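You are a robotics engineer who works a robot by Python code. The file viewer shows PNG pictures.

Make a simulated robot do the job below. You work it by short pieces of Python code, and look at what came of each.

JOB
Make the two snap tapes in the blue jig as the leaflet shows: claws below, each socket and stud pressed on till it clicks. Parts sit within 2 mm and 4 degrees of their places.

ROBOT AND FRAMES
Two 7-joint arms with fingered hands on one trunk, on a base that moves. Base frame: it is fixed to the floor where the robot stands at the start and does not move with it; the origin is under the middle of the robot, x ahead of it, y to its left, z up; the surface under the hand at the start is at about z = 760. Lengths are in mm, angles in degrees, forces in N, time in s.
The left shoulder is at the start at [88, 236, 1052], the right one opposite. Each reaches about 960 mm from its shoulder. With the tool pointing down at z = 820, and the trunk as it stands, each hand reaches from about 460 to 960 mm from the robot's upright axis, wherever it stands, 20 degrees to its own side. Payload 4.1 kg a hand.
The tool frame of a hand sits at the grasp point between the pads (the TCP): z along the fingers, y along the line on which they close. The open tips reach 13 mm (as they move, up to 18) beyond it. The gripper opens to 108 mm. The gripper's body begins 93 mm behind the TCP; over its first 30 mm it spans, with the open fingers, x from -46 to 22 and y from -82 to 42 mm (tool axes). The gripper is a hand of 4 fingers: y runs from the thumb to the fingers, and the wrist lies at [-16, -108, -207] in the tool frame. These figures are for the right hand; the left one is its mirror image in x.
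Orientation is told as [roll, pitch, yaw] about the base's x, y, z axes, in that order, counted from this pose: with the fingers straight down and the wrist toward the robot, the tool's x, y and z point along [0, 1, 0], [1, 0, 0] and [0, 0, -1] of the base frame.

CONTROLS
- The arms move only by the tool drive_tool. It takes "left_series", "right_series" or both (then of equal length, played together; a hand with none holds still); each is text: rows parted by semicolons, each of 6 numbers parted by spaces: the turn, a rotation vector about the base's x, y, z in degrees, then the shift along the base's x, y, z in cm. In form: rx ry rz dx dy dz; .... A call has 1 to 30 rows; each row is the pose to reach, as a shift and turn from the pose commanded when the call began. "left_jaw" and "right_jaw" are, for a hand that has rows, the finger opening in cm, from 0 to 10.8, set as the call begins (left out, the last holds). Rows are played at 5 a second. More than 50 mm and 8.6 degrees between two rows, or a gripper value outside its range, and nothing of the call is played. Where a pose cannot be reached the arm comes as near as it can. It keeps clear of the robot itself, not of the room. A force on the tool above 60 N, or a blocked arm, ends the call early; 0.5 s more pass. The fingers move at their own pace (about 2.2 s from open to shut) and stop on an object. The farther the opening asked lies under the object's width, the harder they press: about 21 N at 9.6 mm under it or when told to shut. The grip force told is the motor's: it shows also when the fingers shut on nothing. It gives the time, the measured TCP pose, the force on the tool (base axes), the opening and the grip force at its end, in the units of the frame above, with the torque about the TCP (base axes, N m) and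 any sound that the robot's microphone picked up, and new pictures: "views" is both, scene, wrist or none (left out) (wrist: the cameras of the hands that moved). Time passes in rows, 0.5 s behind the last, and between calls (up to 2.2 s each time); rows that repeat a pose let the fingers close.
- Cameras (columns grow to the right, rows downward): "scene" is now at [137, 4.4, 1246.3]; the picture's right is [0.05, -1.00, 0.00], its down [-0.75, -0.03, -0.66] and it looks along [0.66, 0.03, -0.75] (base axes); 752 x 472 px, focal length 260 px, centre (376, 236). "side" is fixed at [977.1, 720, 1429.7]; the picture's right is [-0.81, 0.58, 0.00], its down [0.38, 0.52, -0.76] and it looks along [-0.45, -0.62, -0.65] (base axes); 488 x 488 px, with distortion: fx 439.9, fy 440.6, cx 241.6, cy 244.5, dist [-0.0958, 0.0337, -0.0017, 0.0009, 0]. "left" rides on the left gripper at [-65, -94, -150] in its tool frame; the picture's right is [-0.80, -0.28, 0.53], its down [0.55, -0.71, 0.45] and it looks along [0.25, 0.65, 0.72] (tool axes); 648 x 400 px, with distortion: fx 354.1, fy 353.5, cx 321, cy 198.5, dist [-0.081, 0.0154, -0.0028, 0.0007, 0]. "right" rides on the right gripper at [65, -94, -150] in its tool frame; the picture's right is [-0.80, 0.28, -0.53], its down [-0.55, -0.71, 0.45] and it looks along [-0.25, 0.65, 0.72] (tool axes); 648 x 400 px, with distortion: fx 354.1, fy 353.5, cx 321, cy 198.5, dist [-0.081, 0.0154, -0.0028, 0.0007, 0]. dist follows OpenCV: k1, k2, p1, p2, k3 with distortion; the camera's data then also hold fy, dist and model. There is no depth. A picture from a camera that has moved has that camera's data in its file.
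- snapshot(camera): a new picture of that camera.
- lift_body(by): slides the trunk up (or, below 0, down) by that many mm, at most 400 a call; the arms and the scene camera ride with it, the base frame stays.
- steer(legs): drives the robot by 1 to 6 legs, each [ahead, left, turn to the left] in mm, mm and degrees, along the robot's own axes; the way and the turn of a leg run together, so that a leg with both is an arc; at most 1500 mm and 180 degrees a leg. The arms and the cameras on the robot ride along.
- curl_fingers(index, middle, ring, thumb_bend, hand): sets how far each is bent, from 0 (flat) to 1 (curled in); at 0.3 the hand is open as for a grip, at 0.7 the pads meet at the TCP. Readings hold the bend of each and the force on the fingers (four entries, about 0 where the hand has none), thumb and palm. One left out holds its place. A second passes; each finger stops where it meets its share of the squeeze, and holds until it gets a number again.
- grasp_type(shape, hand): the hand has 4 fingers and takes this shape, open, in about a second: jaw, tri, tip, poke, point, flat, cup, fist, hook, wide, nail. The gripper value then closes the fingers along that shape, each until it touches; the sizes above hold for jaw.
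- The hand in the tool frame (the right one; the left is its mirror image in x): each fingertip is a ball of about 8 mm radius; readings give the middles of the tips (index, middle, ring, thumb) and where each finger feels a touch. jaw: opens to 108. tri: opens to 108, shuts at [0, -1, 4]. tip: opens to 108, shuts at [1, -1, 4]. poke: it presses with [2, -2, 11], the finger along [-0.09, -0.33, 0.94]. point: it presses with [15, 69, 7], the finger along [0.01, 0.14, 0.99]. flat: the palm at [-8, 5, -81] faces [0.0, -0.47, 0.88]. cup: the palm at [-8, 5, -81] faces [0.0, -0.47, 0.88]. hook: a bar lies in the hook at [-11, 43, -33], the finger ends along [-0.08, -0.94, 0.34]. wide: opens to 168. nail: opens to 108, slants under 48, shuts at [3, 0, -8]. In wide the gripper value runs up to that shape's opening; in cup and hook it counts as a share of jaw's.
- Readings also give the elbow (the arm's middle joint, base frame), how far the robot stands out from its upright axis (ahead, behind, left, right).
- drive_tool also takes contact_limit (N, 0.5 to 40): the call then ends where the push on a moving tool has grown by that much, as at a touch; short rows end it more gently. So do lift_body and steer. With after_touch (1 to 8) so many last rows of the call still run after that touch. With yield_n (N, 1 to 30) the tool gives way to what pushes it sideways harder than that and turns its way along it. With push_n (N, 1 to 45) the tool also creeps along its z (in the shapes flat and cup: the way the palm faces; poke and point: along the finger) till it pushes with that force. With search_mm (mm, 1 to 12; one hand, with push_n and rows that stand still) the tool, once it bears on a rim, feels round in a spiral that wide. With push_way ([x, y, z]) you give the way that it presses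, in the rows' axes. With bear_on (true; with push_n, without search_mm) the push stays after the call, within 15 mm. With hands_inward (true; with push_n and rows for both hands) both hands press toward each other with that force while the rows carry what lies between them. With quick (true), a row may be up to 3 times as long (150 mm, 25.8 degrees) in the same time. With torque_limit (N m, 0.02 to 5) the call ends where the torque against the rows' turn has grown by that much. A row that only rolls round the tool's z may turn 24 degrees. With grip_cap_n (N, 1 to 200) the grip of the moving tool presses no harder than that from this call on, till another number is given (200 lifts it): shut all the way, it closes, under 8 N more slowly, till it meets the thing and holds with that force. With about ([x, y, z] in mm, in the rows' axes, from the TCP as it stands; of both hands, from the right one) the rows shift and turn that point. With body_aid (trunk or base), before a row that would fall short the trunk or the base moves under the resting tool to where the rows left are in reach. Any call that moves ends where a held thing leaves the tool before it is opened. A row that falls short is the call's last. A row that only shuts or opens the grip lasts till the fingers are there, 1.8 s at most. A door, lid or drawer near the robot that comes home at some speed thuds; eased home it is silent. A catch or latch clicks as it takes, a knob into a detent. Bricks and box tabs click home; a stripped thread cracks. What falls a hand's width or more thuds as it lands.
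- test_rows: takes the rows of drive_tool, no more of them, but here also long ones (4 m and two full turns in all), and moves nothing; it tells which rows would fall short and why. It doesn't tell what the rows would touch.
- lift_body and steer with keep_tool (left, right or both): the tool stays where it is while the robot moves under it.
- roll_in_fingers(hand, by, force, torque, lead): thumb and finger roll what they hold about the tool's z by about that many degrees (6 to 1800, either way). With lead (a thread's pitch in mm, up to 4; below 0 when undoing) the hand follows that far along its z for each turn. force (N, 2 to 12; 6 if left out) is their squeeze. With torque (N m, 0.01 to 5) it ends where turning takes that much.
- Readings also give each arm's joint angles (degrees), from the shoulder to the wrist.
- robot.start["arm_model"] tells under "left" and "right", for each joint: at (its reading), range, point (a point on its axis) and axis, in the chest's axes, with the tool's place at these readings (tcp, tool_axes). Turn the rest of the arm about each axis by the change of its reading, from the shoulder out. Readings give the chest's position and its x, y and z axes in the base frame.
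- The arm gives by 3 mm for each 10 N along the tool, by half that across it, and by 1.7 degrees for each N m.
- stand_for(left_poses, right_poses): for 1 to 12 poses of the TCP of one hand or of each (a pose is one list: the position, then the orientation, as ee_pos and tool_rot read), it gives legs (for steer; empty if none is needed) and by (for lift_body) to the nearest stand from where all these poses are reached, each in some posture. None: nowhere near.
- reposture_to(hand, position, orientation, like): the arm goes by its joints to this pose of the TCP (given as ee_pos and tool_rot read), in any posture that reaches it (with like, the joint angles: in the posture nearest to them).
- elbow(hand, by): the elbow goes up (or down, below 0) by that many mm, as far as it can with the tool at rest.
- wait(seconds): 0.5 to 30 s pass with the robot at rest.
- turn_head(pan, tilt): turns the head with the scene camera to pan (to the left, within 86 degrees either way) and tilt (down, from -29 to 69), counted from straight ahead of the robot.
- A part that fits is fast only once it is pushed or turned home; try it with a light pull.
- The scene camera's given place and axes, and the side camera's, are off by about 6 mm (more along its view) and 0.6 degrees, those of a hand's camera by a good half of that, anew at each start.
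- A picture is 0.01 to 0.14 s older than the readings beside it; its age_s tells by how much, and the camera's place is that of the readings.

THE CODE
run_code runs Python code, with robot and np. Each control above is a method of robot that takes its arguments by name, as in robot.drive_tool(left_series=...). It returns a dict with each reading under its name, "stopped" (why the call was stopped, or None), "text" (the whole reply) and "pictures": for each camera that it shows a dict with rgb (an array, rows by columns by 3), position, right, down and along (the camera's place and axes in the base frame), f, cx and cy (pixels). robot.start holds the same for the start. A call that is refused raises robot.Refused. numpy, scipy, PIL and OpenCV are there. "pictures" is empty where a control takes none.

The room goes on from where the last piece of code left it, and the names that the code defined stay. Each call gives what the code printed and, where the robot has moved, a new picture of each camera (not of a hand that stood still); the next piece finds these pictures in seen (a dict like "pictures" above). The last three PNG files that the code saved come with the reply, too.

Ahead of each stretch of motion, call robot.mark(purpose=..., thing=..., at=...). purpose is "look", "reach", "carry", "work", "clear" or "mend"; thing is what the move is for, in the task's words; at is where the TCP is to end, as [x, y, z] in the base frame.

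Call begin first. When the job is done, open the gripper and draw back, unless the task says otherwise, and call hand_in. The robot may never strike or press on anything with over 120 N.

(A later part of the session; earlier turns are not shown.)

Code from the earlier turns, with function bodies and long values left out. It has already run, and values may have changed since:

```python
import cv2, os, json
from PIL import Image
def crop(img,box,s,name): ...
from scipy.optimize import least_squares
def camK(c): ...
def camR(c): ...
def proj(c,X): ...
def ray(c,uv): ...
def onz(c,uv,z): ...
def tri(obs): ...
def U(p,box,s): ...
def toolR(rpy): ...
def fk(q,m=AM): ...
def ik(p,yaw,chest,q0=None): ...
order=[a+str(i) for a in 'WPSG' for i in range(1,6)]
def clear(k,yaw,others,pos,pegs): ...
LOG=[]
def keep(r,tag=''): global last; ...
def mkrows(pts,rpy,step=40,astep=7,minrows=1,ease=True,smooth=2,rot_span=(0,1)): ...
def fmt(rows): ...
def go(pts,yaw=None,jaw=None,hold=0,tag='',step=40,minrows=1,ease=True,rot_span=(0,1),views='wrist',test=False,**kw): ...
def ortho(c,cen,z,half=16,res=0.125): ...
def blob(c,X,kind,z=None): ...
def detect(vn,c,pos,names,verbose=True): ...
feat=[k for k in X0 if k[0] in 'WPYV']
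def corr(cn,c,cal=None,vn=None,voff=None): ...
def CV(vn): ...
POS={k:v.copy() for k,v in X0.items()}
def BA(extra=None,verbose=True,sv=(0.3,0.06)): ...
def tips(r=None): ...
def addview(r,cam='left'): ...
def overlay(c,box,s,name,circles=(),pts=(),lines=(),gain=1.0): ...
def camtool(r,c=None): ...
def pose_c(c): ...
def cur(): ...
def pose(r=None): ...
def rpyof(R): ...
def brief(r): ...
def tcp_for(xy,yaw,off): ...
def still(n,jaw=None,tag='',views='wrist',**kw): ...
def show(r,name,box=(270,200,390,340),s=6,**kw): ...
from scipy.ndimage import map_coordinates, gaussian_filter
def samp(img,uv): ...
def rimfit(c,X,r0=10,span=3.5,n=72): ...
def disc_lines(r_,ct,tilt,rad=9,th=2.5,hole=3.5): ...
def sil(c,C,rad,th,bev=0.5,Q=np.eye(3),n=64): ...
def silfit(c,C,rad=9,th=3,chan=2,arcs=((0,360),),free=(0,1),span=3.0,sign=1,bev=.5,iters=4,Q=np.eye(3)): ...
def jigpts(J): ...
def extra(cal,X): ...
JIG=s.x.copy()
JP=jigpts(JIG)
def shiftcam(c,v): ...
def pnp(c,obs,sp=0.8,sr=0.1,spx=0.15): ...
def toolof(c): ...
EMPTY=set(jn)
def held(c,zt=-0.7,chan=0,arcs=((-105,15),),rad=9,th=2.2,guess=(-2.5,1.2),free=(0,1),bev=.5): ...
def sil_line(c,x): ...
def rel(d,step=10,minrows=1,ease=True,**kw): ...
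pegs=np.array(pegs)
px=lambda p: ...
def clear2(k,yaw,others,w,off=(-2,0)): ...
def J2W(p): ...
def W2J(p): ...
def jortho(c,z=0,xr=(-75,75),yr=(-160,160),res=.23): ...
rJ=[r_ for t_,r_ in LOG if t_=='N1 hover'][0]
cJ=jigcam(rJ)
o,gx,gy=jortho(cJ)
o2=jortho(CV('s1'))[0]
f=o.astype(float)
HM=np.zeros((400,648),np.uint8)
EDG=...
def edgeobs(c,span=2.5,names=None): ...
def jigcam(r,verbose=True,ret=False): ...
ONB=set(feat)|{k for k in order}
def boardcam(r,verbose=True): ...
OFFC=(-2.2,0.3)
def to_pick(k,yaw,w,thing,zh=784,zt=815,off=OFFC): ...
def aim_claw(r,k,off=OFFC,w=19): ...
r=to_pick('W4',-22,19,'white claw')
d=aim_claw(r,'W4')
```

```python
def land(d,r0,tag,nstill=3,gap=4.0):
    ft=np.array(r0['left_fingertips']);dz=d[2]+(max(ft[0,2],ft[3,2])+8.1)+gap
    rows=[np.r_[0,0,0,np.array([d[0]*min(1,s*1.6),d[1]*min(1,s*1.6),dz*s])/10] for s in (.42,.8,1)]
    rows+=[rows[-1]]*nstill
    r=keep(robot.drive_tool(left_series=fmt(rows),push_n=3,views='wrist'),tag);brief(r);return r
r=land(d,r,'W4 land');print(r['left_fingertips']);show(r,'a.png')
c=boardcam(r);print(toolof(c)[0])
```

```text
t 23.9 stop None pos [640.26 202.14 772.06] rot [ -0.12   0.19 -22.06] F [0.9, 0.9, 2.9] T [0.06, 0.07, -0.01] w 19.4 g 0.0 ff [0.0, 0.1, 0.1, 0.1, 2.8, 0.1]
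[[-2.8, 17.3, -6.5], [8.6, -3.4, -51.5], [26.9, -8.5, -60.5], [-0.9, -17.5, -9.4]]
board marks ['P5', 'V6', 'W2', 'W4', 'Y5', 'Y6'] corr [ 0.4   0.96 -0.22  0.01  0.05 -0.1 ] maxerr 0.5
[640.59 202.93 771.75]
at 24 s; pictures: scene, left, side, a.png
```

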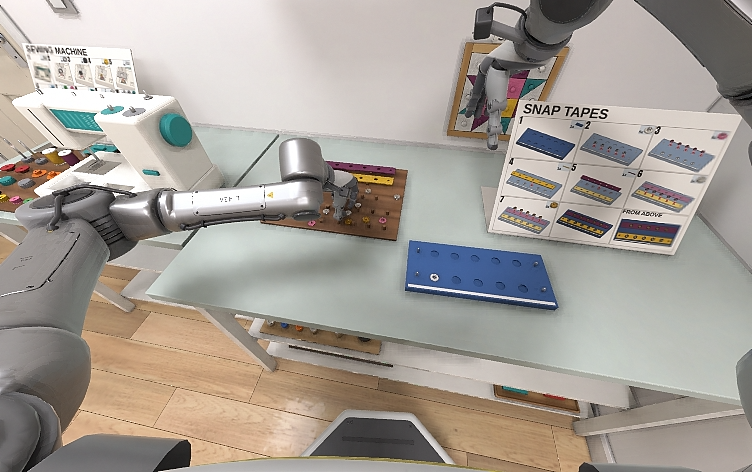

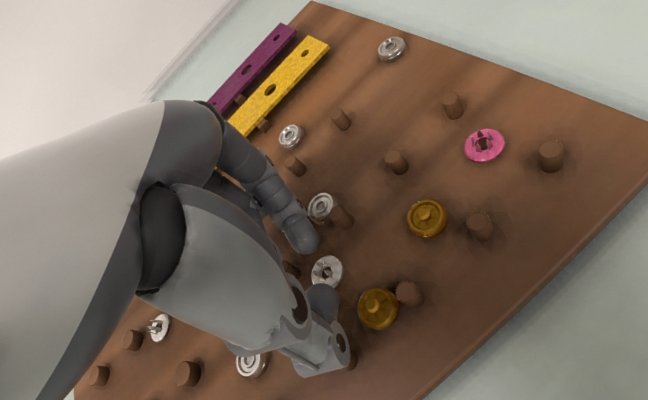

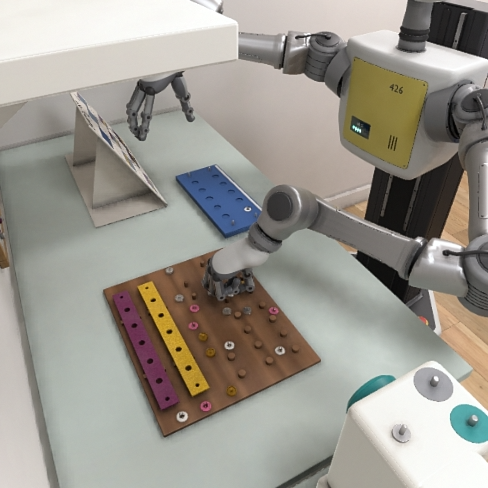

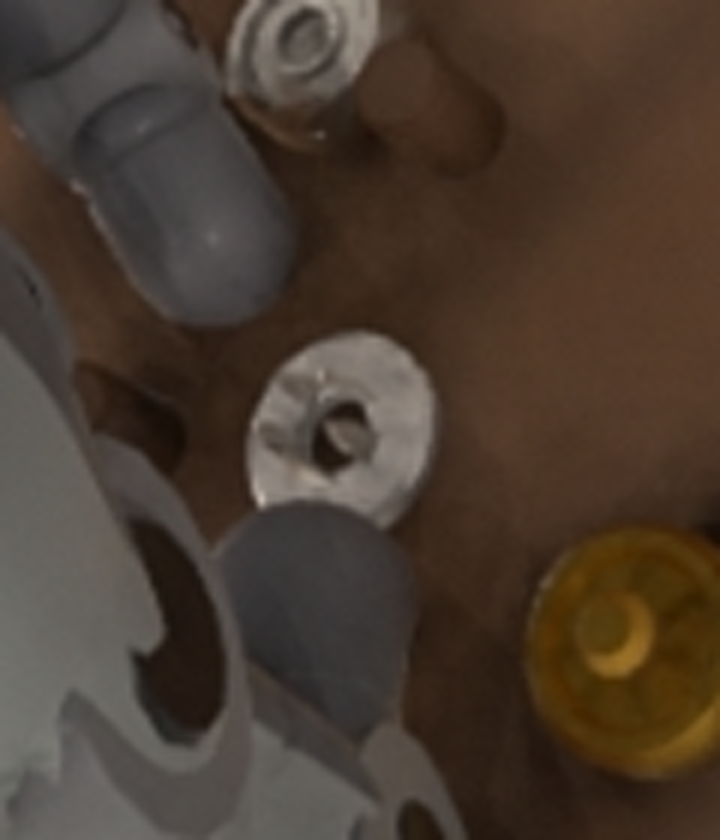

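```python
print(r['text'])
c=boardcam(r);p,R=toolof(c)
def tool_on_x(c,uv,x):
    p,R=toolof(c);o=(c['position']-p)@R;v=ray(c,uv)[0]@R;return o+v*(x-o[0])/v[0]
for xx in (-12,-10,-8,-6): print(xx,tool_on_x(c,(341,342),xx),tool_on_x(c,(300,307),xx))
overlay(c,(220,240,400,400),7,'a.png',gain=1.4)
crop(seen['side']['rgb'],(185,235,275,315),11,'b.png')
# peg tops from the close view
ch_=boardcam(LOG[-2][1])
for q,uv in ((pegs[4],U((585,835),(240,190),5)),(pegs[5],U((902,527),(240,190),5))):
    print(q,[onz(ch_,uv,z)[0] for z in (774,776,778)])
```

```text
t: 23.9
left_ee_pos: [640.7, 202.5, 772.1]
left_tool_rot: [0.1, 0.1, -22.1]
left_ft_force: [0.9, 0.9, 2.9]
left_mean force: [0.64, 0.36, 4.62]
left_wrist_torque: [0.06, 0.07, -0.01]
left_gripper_width: 19.4
left_finger_force: 0.0
left_shape: nail
left_bend: [0.71, 0.93, 0.95, 0.29]
left_finger forces: [0.0, 0.1, 0.1, 0.1, 2.8, 0.1]
left_fingertips: [[-2.8, 17.3, -6.5], [8.6, -3.4, -51.5], [26.9, -8.5, -60.5], [-0.9, -17.5, -9.4]]
left_touch: [-, -, -, [2.0, -38.7, -8.0]]
left_joint angles: [60.5, 51.1, -67.2, 118.3, 42.4, -69.0, 61.7]
left_elbow: [385.4, 561.0, 960.9]
right_ee_pos: [607.6, -67.2, 1027.4]
right_tool_rot: [0.0, 0.2, 0.0]
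right_ft_force: [0.1, 0.9, -1.1]
right_mean force: [0.04, -0.12, 0.28]
right_wrist_torque: [-0.03, -0.01, 0.02]
right_gripper_width: 107.8
right_finger_force: 0.0
right_shape: jaw
right_bend: [0.3, 0.3, 0.3, 0.3]
right_finger forces: [0.0, 0.1, 0.0, 0.0, 0.0, 0.0]
right_fingertips: [[9.0, 60.3, 4.4], [-10.2, 61.4, 3.9], [-28.5, 61.8, -0.4], [-7.4, -61.2, 2.5]]
right_joint angles: [80.8, 59.3, -41.1, 103.7, -110.6, 98.6, -125.4]
right_elbow: [389.8, -372.7, 1107.6]
left joints allow a turn about the tool's z of: [220.0, -110.0]
trunk travel left (down, up): [-550.0, 390.0]
robot x, y, heading: [-0.5, 100.1, -0.1]
stands out: [696.0, 289.0, 530.0, 553.0]
chest position: [3.5, 100.0, 1043.4]
chest axes: [[1.0, 0.0, -0.0043], [0.0, 1.0, 0.0001], [0.0043, -0.0001, 1.0]]
head pan, tilt: [2.6, 48.7]
board marks ['P5', 'V6', 'W2', 'W4', 'Y5', 'Y6'] corr [ 0.4   0.96 -0.22  0.01  0.05 -0.1 ] maxerr 0.5
-12 [-12.   -45.72 -29.06] [-12.   -36.95 -50.12]
-10 [-10.   -44.17 -24.71] [-10.   -35.06 -46.58]
-8 [ -8.   -42.61 -20.36] [ -8.   -33.17 -43.03]
-6 [ -6.   -41.06 -16.02] [ -6.   -31.29 -39.49]
board marks ['P5', 'V5', 'V6', 'W2', 'W4', 'Y5', 'Y6'] corr [ 1.01  0.44  0.7   0.03 -0.03 -0.11] maxerr 0.39
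[602.92 220.48 774.54] [array([604.15, 221.2 , 774.  ]), array([603.28, 220.63, 776.  ]), array([602.4 , 220.07, 778.  ])]
[597.56 180.16 774.07] [array([599.63, 181.21, 774.  ]), array([598.82, 181.16, 776.  ]), array([598.01, 181.11, 778.  ])]
at 24 s; pictures: a.png, b.png
```

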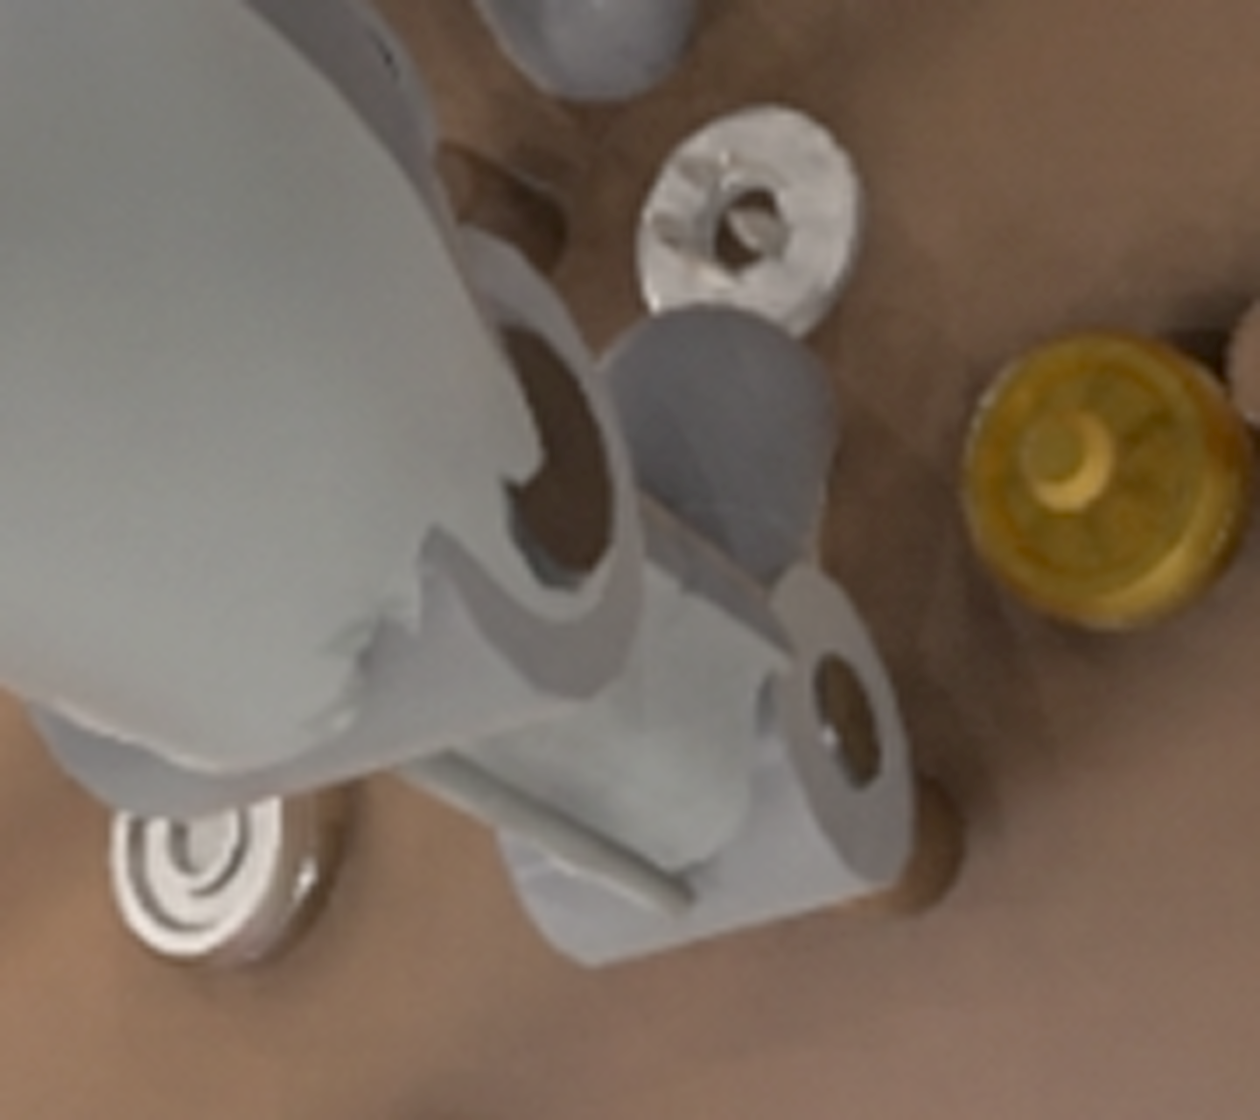

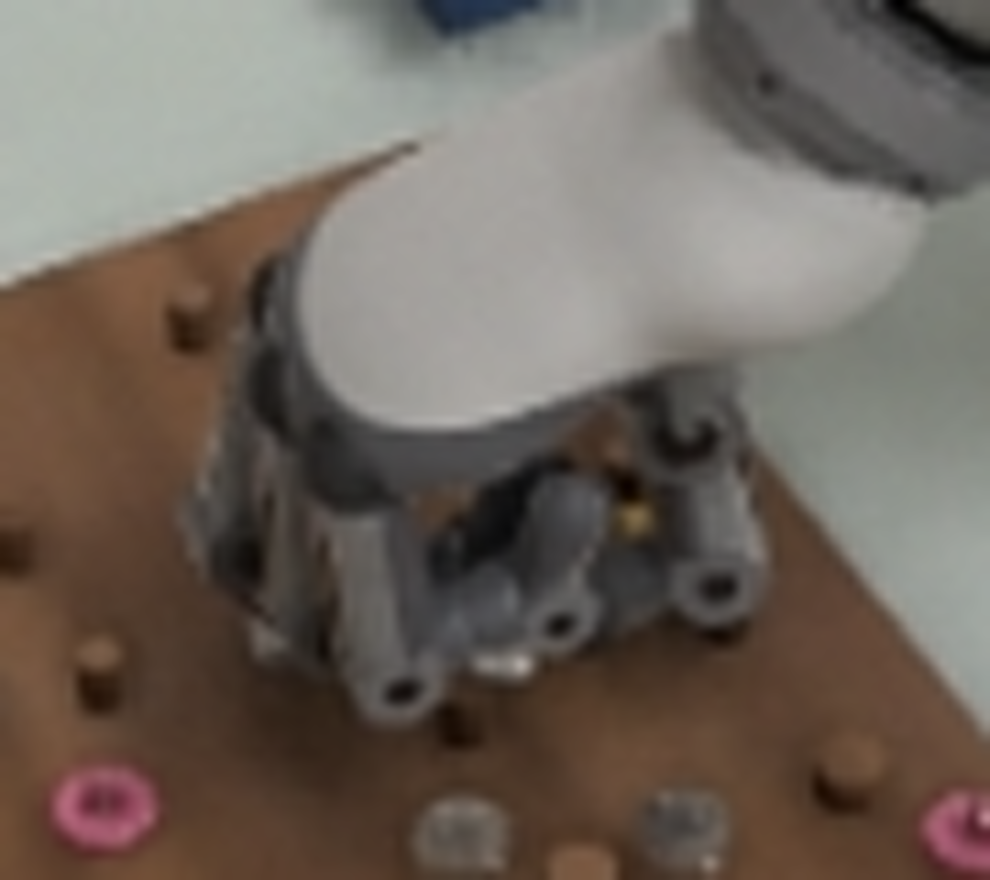

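```python
c=ch_
B0=766.5
def pegover(c,name,box,s,zs):
    cir=[]
    for q in pegs:
        rr=5.5 if q[1]>240 else 4.5
        cir+=[(np.r_[q[:2],B0],rr,(0,255,255)),(np.r_[q[:2],zs[0] if q[1]>240 else zs[1]],rr,(255,255,0))]
    cir=[x for x in cir if np.hypot(*((x[0]-c['position'])@camR(c).T)[:2])<1.1*((x[0]-c['position'])@camR(c).T)[2]]
    overlay(c,box,s,name,circles=cir,gain=1.4)
pegover(c,'a.png',(290,90,600,260),4.5,(774,779))
pegover(boardcam(r),'b.png',(80,310,280,400),7,(774,779))
for xx in (-14,-11,-8): print(xx,tool_on_x(c,U((305,70),(240,190),5),xx))
```

```text
board marks ['P5', 'V6', 'W2', 'W4', 'Y5', 'Y6'] corr [ 0.4   0.96 -0.22  0.01  0.05 -0.1 ] maxerr 0.5
-14 [-14.    21.99 -26.47]
-11 [-11.    28.43 -19.54]
-8 [ -8.    34.88 -12.61]
at 24 s; pictures: a.png, b.png
```

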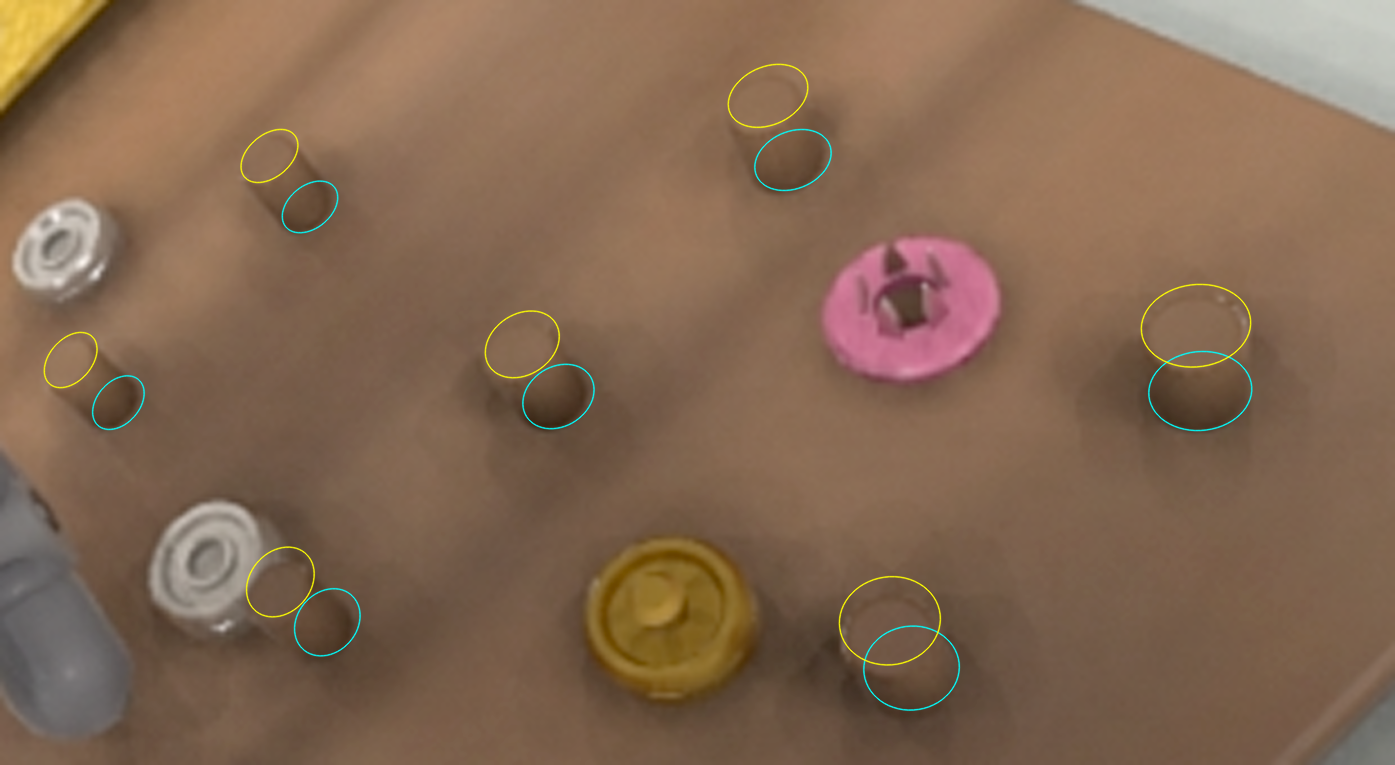

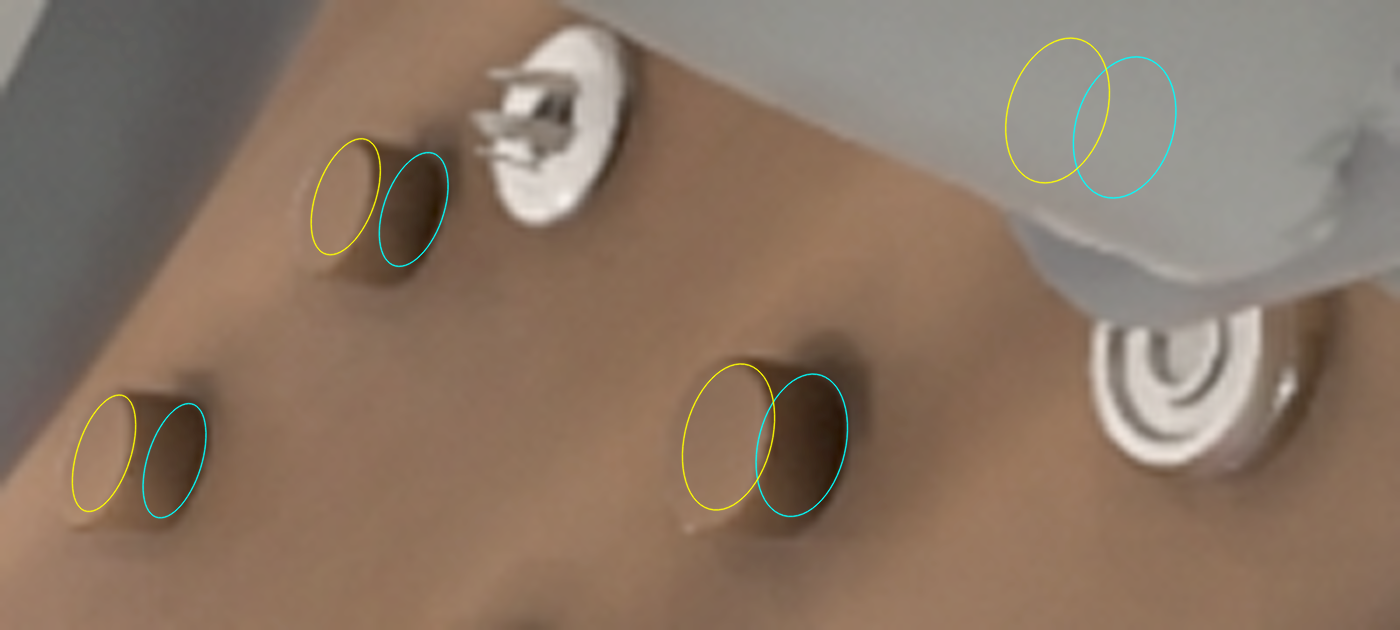

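```python
pegs[pegs[:,1]>240,0]-=0.7
def clear3(k,yaw,others,w,off=OFFC,ztcp=768.5,tapes=True):
    R=toolR([0,0,yaw]);c=np.r_[tcp_for(POS[k],yaw,off),ztcp]
    ob=[(*p[:2],6.2 if p[1]>240 else 4.5,774.7 if p[1]>240 else 779) for p in pegs]
    for o in others:
        ob+=[(*POS[o][:2],9,769.5),(*POS[o][:2],4.3,776)] if o[0] in 'WP' else [(*POS[o][:2],9,773),(*POS[o][:2],2.7,776 if o[0]=='G' else 773)]
    if k[0] in 'WP' and tapes:
        for t in 'YV':
            a,b=POS[t+'0'][:2],POS[t+'6'][:2]
            ob+=[(*(a+(b-a)*s),14,779) for s in np.linspace(-.02,1.02,50)]
    ob=np.array(ob);m=[1e9,1e9]
    for yy in (w/2+7.8,13.5 if k[0] in 'WP' else 15.5):
        for i,(A,B,ra,rb) in enumerate((((-2.6,yy,-7.3),(-3,yy+11,-21),8,8.5),((-0.9,-yy,-9),(2.3,-yy-24.5,-18.3),8,9.7))):
            s=np.linspace(0,1,14);F=c+(np.outer(1-s,A)+np.outer(s,B))@R.T;rr=ra+(rb-ra)*s
            dr=np.maximum(np.linalg.norm(F[:,None,:2]-ob[None,:,:2],axis=2)-ob[:,2],0);dz=np.maximum(F[:,None,2]-ob[:,3],0)
            m[i]=min(m[i],(np.hypot(dr,dz)-rr[:,None]).min())
    return min(m)
yaws=list(range(-110,51,8));np.set_printoptions(precision=0);print('  ',np.array(yaws,float))
np.set_printoptions(precision=1,linewidth=200)
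for k in order:
    if k=='W5':continue
    oth=[o for o in order if o!=k and o!='W5' and 'WPSG'.index(o[0])>='WPSG'.index(k[0])]
    print(k,np.array([clear3(k,y,oth,19 if k[0] in 'WP' else 24) for y in yaws]))
oth=[o for o in order if o not in('W4','W5')]
print([(y,round(clear3('W4',y,oth,19),1)) for y in range(-50,0,2)])
np.set_printoptions(precision=2)
```

```text
[-110. -102.  -94.  -86.  -78.  -70.  -62.  -54.  -46.  -38.  -30.  -22.  -14.   -6.    2.   10.   18.   26.   34.   42.   50.]
W1 [-3.1 -5.5 -7.1 -8.1 -8.1 -8.1 -7.5 -5.9 -3.6 -1.   1.8  3.4  0.4 -0.8 -0.6  1.1 -1.1 -2.6 -3.  -2.6 -1.2]
W2 [-4.7 -4.4 -3.3 -1.3  1.1  3.5  5.8  7.8  6.4  3.8  3.   3.7  2.8  2.6  3.1  2.4  1.9  1.8 -0.5 -2.6 -4.3]
W3 [ 9.6 12.1 13.1 11.1  8.7  6.3  3.6  0.9 -1.6 -3.1 -3.9 -3.9 -3.4 -2.2 -0.8 -1.6 -1.7 -1.   0.3 -0.7 -0.7]
W4 [-2.8 -0.2  2.2  0.4 -1.9 -3.3 -3.5 -2.5 -0.6  0.3 -2.7 -3.5 -2.7  0.3 -0.8 -2.9 -5.6 -8.1 -8.1 -8.1 -7.9]
P1 [-8.1 -8.1 -8.1 -7.9 -6.3 -4.1 -1.5  1.3  4.1  6.4  8.5  8.7  5.5  3.6  2.   2.7  4.5  5.1  2.3 -0.9 -4.2]
P2 [ 2.  -0.  -1.1 -2.4 -2.3 -0.9  0.2  2.3  5.1  5.3  3.9  3.   2.4  2.2  2.4  2.9  3.9  5.2  6.9  5.2  1.8]
P3 [-3.4 -1.8  0.7  3.5  5.6  5.4  5.9  7.   8.7  9.9 10.8 13.2 11.8 12.3  8.8  5.9  4.6  4.4  2.6 -0.9 -4.4]
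P4 [-4.5 -2.8 -1.  -3.  -4.6 -5.4 -5.4 -4.7 -3.3 -1.2  1.1  3.4  5.8  4.   2.  -0.4 -2.7 -4.8 -6.5 -6.9 -6.9]
P5 [ 3.3  3.5  1.8  0.3  0.4  1.9 -1.9 -3.7 -3.7 -3.2 -4.6 -4.7 -3.6 -2.2 -5.5 -7.1 -7.2 -6.2 -3.2  0.1  3.5]
S1 [-3.7 -1.   0.5 -2.1 -4.3 -5.2 -5.2 -5.2 -5.2 -4.9 -2.9 -0.6  0.2  2.1  5.   8.1  7.4  4.1  0.5 -3.3 -6.7]
S2 [ 1.5  4.   8.  11.1  9.2  6.5  3.6  2.8  1.1 -1.1 -3.8 -6.3 -6.9 -6.9 -6.9 -6.9 -6.4 -4.  -1.4  0.7 -0.5]
S3 [ 3.1  5.   4.4  0.  -3.7 -5.3 -5.  -2.8  1.3  2.  -0.  -2.1 -4.3 -6.5 -8.1 -8.3 -8.3 -8.3 -7.  -4.8 -2.6]
S4 [10.1 13.4 16.5 14.3 11.9  9.1  6.   2.5 -1.1 -4.8 -7.4 -7.7 -7.1 -4.2 -0.8  2.8  5.3  0.7 -3.1 -4.6 -4.3]
S5 [20.5 14.7  9.3  5.1  2.9  3.4  6.4 11.1 16.7 22.7 19.1 16.3 15.4 16.6 19.7 24.1 29.4 35.3 41.4 37.9 34.2]
G1 [12.1 15.  17.9 20.3 22.4 24.5 26.5 25.9 23.8 21.6 19.  16.2 13.   9.5  5.8  2.3 -0.4 -1.7 -1.9 -1.3  0.7]
G2 [ 2.1  1.6  1.9  2.9  4.7  4.3  1.  -1.1 -1.8 -1.6 -0.5  2.2  5.7  9.4 13.  16.4 18.2 15.4 12.5  9.3  5.9]
G3 [-0.1 -1.5 -1.8 -0.3  1.1  3.7  7.  10.4 13.6 16.6 19.1 21.3 23.4 23.6 21.5 19.4 17.  14.3 11.6  8.9  6.4]
G4 [-8.1 -7.4 -5.5 -8.3 -8.3 -8.3 -6.  -3.   0.2  3.3  6.2  8.7  8.3  6.4  4.5  2.5  0.4 -1.7 -3.9 -6.1 -8.1]
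G5 [ 4.5  6.8  4.2  2.1  0.4 -3.1 -5.9 -6.5 -5.6 -2.5 -1.1 -1.1  0.1  0.4 -2.6 -5.6 -8.3 -8.3 -8.3 -6.9 -4. ]
[(-50, np.float64(-1.6)), (-48, np.float64(-1.1)), (-46, np.float64(-0.6)), (-44, np.float64(0.0)), (-42, np.float64(0.7)), (-40, np.float64(1.3)), (-38, np.float64(0.3)), (-36, np.float64(-0.7)), (-34, np.float64(-1.5)), (-32, np.float64(-2.2)), (-30, np.float64(-2.7)), (-28, np.float64(-3.1)), (-26, np.float64(-3.4)), (-24, np.float64(-3.5)), (-22, np.float64(-3.5)), (-20, np.float64(-3.5)), (-18, np.float64(-3.4)), (-16, np.float64(-3.1)), (-14, np.float64(-2.7)), (-12, np.float64(-2.2)), (-10, np.float64(-1.5)), (-8, np.float64(-0.7)), (-6, np.float64(0.3)), (-4, np.float64(-0.1)), (-2, np.float64(-0.4))]
at 24 s; pictures: none, as the robot has not moved
```

```python
def best(k,oth,yr,ws,tapes=True,ztcp=768.5,n=4):
    out=[]
    for y in yr:
        for w in ws:
            g=(w+7.4-18)/2-1.8 if k[0] in 'WP' else (w-18)/2-1.2
            for oy in np.unique(np.round(np.linspace(-max(g,0),max(g,0),3),1)):
                for ox in (-3,-2.2,-1.4):
                    out.append((round(clear3(k,y,oth,w,(ox,oy),ztcp,tapes),1),y,w,ox,float(oy)))
    out.sort(reverse=True);return [tuple(float(v) for v in o) for o in out[:n]]
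def remaining(k,gone): return [o for o in order if o!=k and o not in gone]
print('W4',best('W4',remaining('W4',['W5']),range(-50,2,2),(16,19)))
print('W4',best('W4',remaining('W4',['W5']),range(-100,-84,2),(16,19)))
W_=['W1','W2','W3','W4','W5']
print('W1',best('W1',remaining('W1',W_),range(-34,-10,2),(16,19)))
print('P5',best('P5',remaining('P5',W_),range(-76,0,2),(16,19)))
print('P5',best('P5',remaining('P5',W_),range(-112,-76,2),(16,19)))
print('P5',best('P5',remaining('P5',W_),range(36,64,2),(16,19)))
```

```text
W4 [(2.4, -40.0, 16.0, -3.0, 0.0), (2.2, -42.0, 19.0, -3.0, 2.4), (2.2, -42.0, 16.0, -3.0, 0.9), (2.1, -40.0, 16.0, -3.0, 0.9)]
W4 [(3.8, -92.0, 19.0, -1.4, 2.4), (3.6, -92.0, 16.0, -1.4, 0.9), (3.5, -92.0, 16.0, -1.4, 0.0), (3.4, -94.0, 19.0, -1.4, 2.4)]
W1 [(4.8, -24.0, 19.0, -3.0, 0.0), (4.7, -22.0, 19.0, -3.0, -2.4), (4.7, -22.0, 16.0, -3.0, -0.9), (4.7, -24.0, 19.0, -3.0, -2.4)]
P5 [(2.7, -72.0, 19.0, -1.4, -2.4), (2.7, -72.0, 16.0, -1.4, -0.9), (2.6, -70.0, 19.0, -2.2, -2.4), (2.6, -70.0, 16.0, -2.2, -0.9)]
P5 [(5.4, -104.0, 19.0, -3.0, -2.4), (5.4, -104.0, 16.0, -3.0, -0.9), (5.4, -106.0, 19.0, -2.2, -2.4), (5.4, -106.0, 16.0, -2.2, -0.9)]
P5 [(8.6, 62.0, 19.0, -2.2, 2.4), (8.4, 62.0, 19.0, -1.4, 2.4), (8.4, 62.0, 16.0, -1.4, 0.9), (8.3, 62.0, 16.0, -2.2, 0.9)]
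at 24 s; pictures: none, as the robot has not moved
```

```python
off=(-2.8,1.2)
c=boardcam(r);p,R=toolof(c);t=tcp_for(POS['W4'],-41,off)
robot.mark(purpose='mend',thing='white claw',at=[*t,769])
p0,_=pose();dd=np.r_[t-p[:2],4.5]
r=go([p0+[0,0,4],p0+dd],-41,rot_span=(.15,1),tag='W4 turn')
d=aim_claw(r,'W4',off=off)
```

```text
board marks ['P5', 'V6', 'W2', 'W4', 'Y5', 'Y6'] corr [ 0.4   0.96 -0.22  0.01  0.05 -0.1 ] maxerr 0.5
t 25.1 stop None pos [640.15 202.98 776.2 ] rot [  0.4   -0.33 -41.32] F [0.5, -0.4, 0.0] T [0.0, 0.01, -0.01] w 18.4 g 0.1 ff [0.1, 0.1, 0.0, 0.0, 0.0, 0.0]
board marks ['P5', 'V6', 'W4', 'Y6'] corr [ 0.58  1.31 -0.32  0.07  0.07 -0.02] maxerr 0.17
disc-map [-0.2   0.41  0.  ] fit 0.1 d [ 0.43 -0.44 -8.04] tcp [640.56 204.42 775.74]
at 25 s; pictures: scene, left, side, a.png
```

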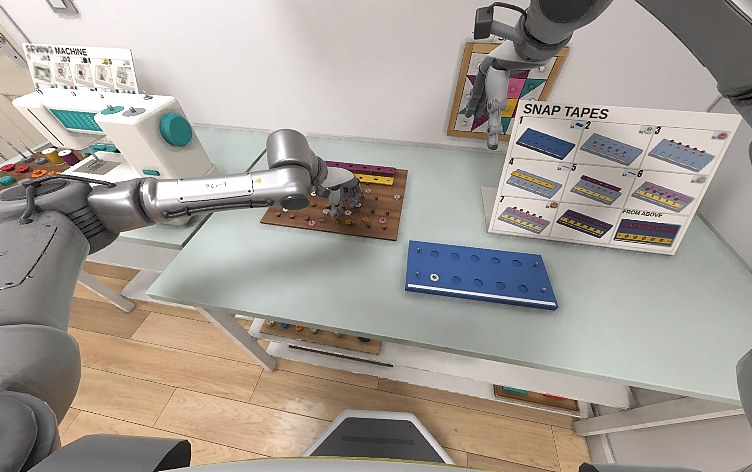

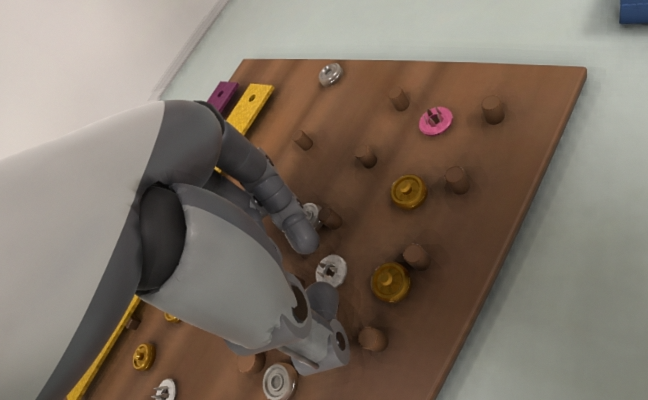

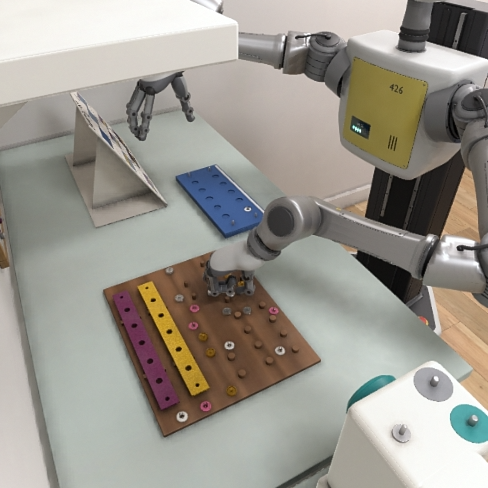

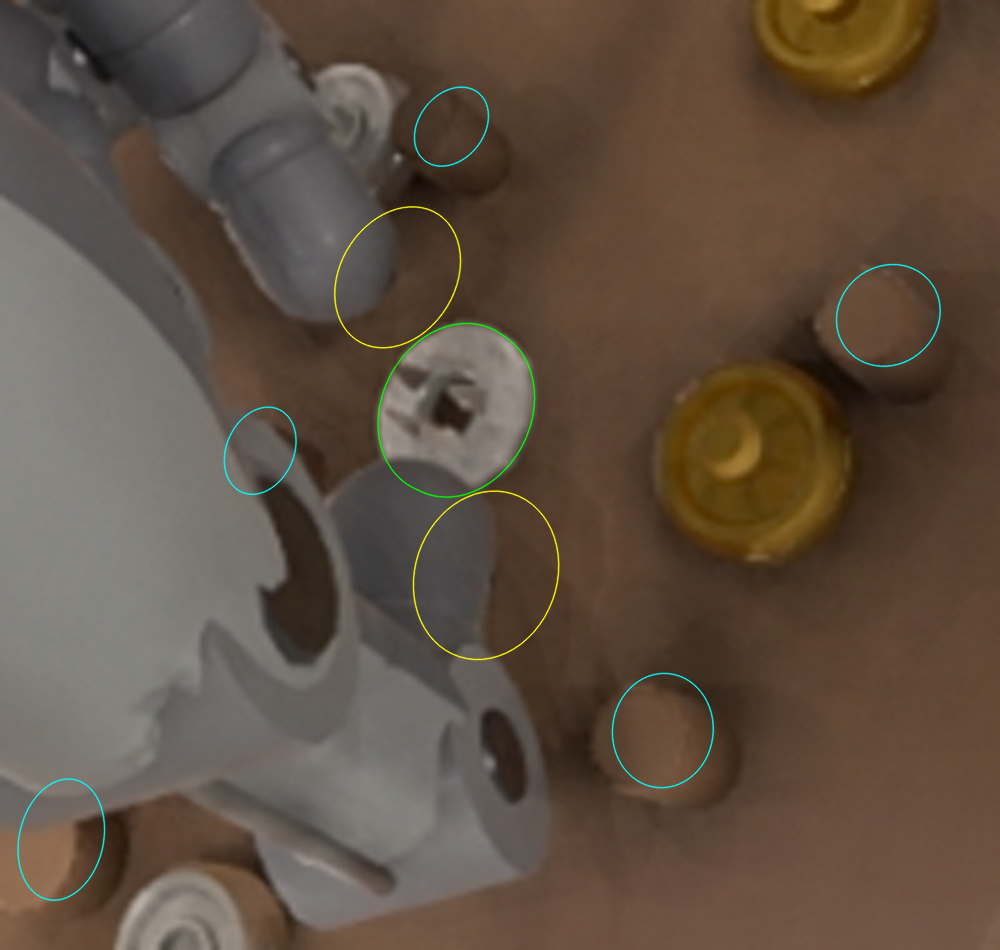

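```python
_brief=brief
def brief(r):
    _brief(r);ft=r['left_fingertips'];print('   tips',ft[0],ft[3],'touch',r.get('left_touch'),'meanF',r.get('left_mean force'))
robot.mark(purpose='reach',thing='white claw',at=[*t,769])
r=land(d,r,'W4 land2');show(r,'a.png')
c=boardcam(r);print(toolof(c)[0])
```

```text
t 26.7 stop None pos [641.94 202.47 767.94] rot [  0.25  -0.52 -41.01] F [0.2, -0.9, 3.1] T [-0.02, -0.02, 0.0] w 18.6 g 0.0 ff [3.5, 0.0, 0.0, 0.0, 0.0, 0.1]
   tips [-2.4, 17.5, -8.2] [-0.9, -17.5, -9.4] touch [[-4.2, 19.9, -2.7], None, None, None] meanF [0.35, 0.06, 2.89]
board marks ['P5', 'V6', 'W4', 'Y6'] corr [-0.01  0.92  0.89  0.02  0.01 -0.11] maxerr 0.28
[641.88 203.24 768.8 ]
at 27 s; pictures: scene, left, side, a.png
```

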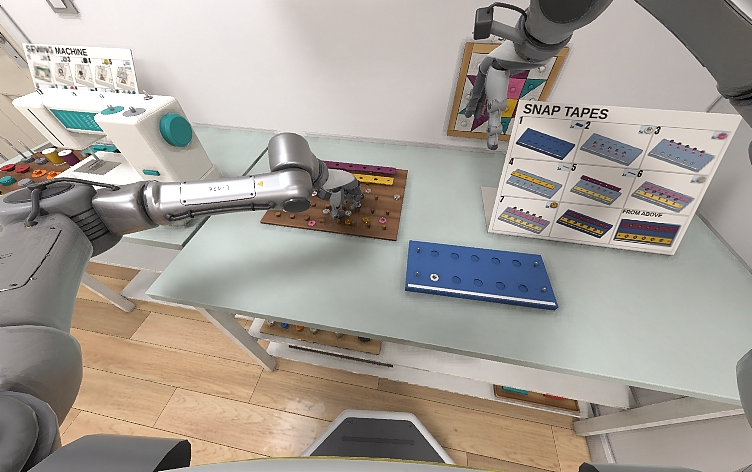

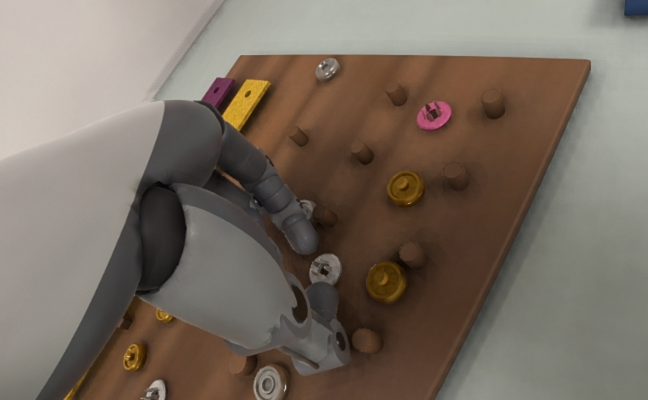

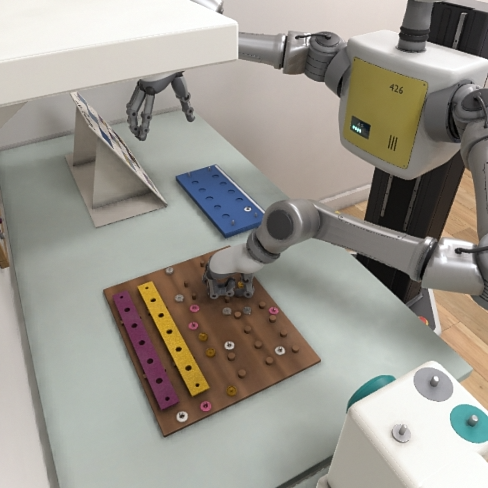

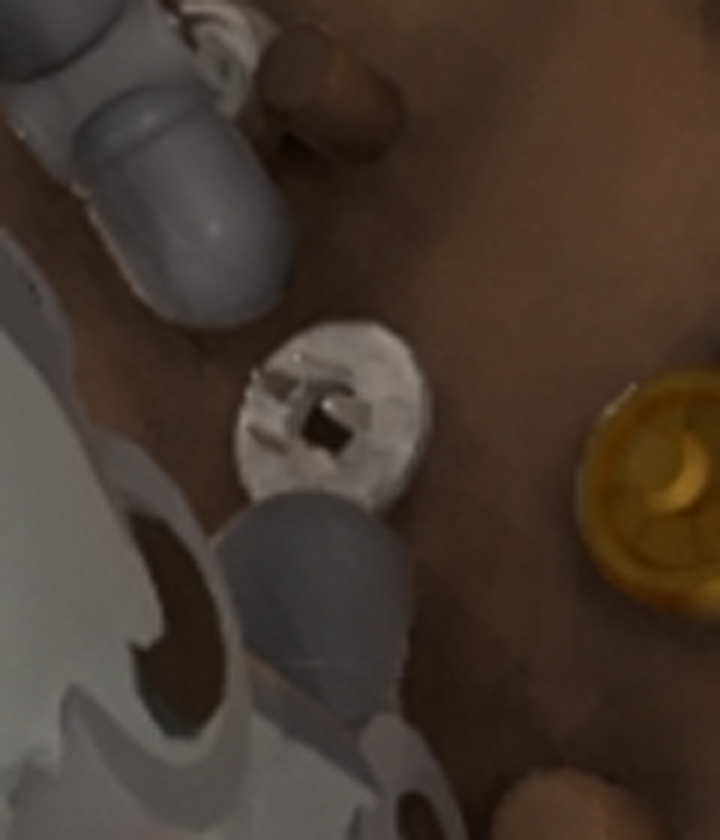

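```python
def shut(tag,cap=5,n=4):
    r=still(n,jaw=0,push_n=3,grip_cap_n=cap,tag=tag);return r
r=shut('W4 shut');show(r,'a.png',box=(290,230,370,310),s=10,gain=1.3)
```

```text
t 28.5 stop None pos [641.12 200.8  770.84] rot [  0.43  -0.52 -41.07] F [0.5, -0.1, 3.3] T [0.0, 0.02, -0.02] w 8.2 g 5.0 ff [6.6, 0.0, 0.1, 0.0, 5.2, 0.1]
   tips [-2.0, 13.1, -7.1] [-0.6, -12.3, -7.7] touch [[-4.0, 9.6, -0.5], None, None, [-2.7, -8.5, -0.5]] meanF [0.75, -0.34, 2.94]
at 29 s; pictures: scene, left, side, a.png
```

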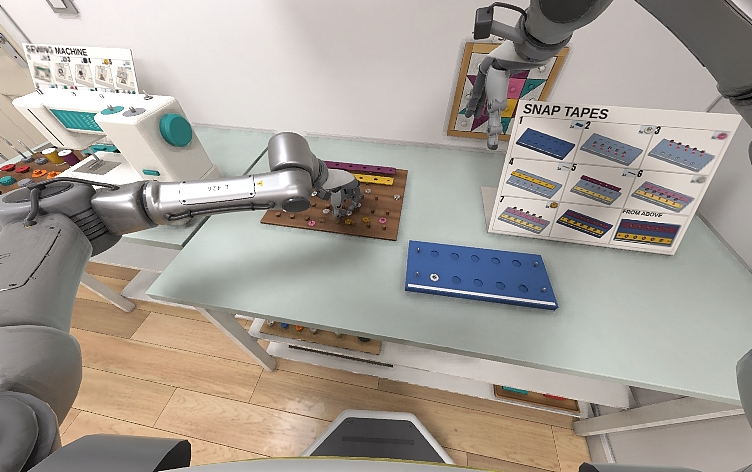

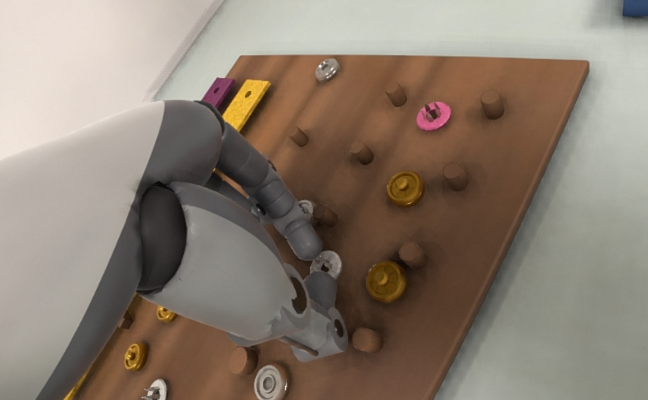

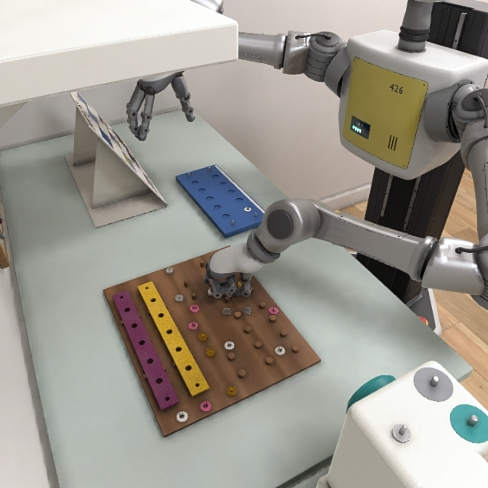

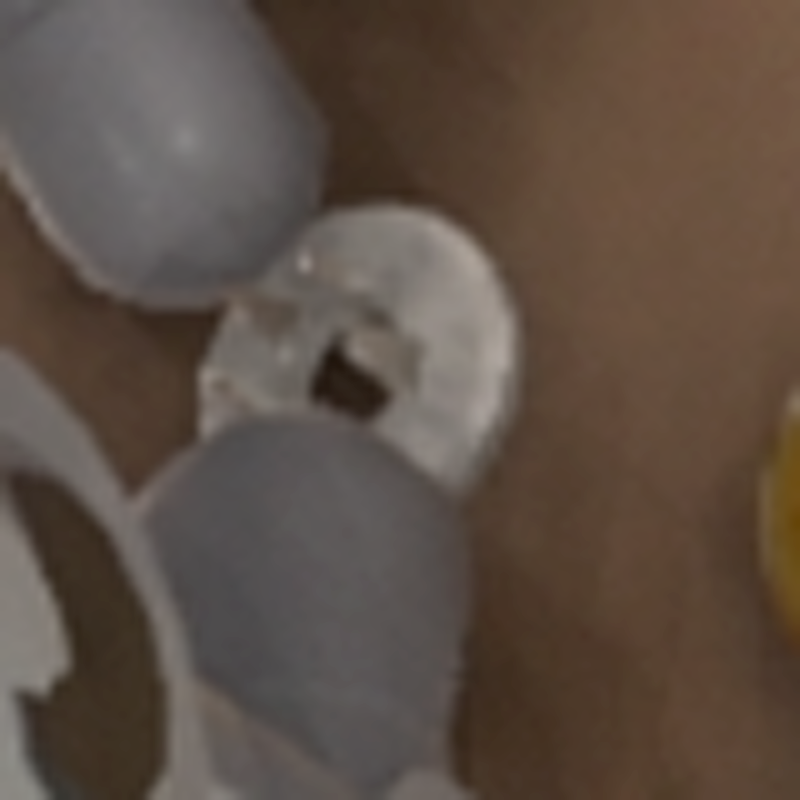

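```python
_pose=pose
BASE=[None,None]
def pose(r=None):
    if r is None and BASE[0] is last and BASE[1] is not None: return BASE[1]
    return _pose(r)
def setbase(c,dz=0):
    p,R=toolof(c);BASE[0]=last;BASE[1]=(p+[0,0,dz],R)
def carry(k,yaw,thing,off,zh=785,zt=812,tag=''):
    p,Rc=pose();t=tcp_for(JP[k],yaw,off)
    robot.mark(purpose='carry',thing=thing,at=[*t,778])
    lift=[np.r_[0,0,0,0,0,z] for z in (.6,1.4)]
    BASE[0]=last;BASE[1]=(p+[0,0,14],Rc)
    u=(t-p[:2])/np.linalg.norm(t-p[:2])
    rows=mkrows([[*p[:2],p[2]+28],[*(p[:2]+u*35),zt],[*(t-u*35),zt],[*t,zh+15],[*t,zh]],[0,0,yaw],step=45,rot_span=(.1,.85))
    BASE[1]=(p,Rc)
    rows=lift+[x+[0,0,0,0,0,1.4] for x in rows]
    tr=robot.test_rows(left_series=fmt(rows))['text']
    if not tr.startswith('every'): print(tr);raise RuntimeError('reach')
    r=keep(robot.drive_tool(left_series=fmt(rows),views='wrist'),k+' hover');brief(r);return r
def aim_pocket(r,k,guess=(-2.8,0.8),zt=0.0,chan=0):
    c=jigcam(r);setbase(c);x,ct,e=held(c,zt=zt,guess=guess,chan=chan);d=JP[k]-x[:3]
    print('held',ct,'fit',round(e,2),'tcp',toolof(c)[0],'d',d)
    a=overlay(c,(295,240,365,305),9,None,circles=[(JP[k],9.65,(255,0,0))],lines=[(sil_line(c,x),(0,255,0))],gain=1.3)
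    b=overlay(c,(295,240,365,305),9,None,gain=1.3);Image.fromarray(np.hstack([a,b])).save('a.png')
    return d,ct
ONB.discard('W4');setbase(boardcam(r),-1)
r=carry('N2',-25,'white claw',(-3,0.8));EMPTY.discard('N2');d,ct=aim_pocket(r,'N2')
```

```text
board marks ['P5'] corr [ 0.18  2.18 -0.98  0.08  0.01  0.04] maxerr 0.11
t 31.5 stop None pos [437.68 -51.91 784.54] rot [ -0.15   0.17 -25.32] F [0.1, 0.6, -0.2] T [0.02, 0.04, -0.02] w 6.3 g 5.3 ff [4.7, 0.0, 0.0, 0.0, 4.6, 0.0]
   tips [-2.8, 12.4, -7.3] [-1.4, -12.9, -7.6] touch [[-4.5, 10.9, 0.6], None, None, [-4.4, -7.1, -0.2]] meanF None
jig: pockets 6 corr [ 0.99 -1.25 -0.58  0.12  0.    0.  ] {'far': (14, 0.05), 'sin': (19, 0.0), 'sout': (19, 0.0), 'left': (7, -0.05), 'sr': (3, -0.15)}
held [-4.57  1.61 -0.  ] fit 0.24 tcp [438.67 -52.85 784.  ] d [-0.75  3.77 -7.41]
at 32 s; pictures: scene, left, side, a.png
```

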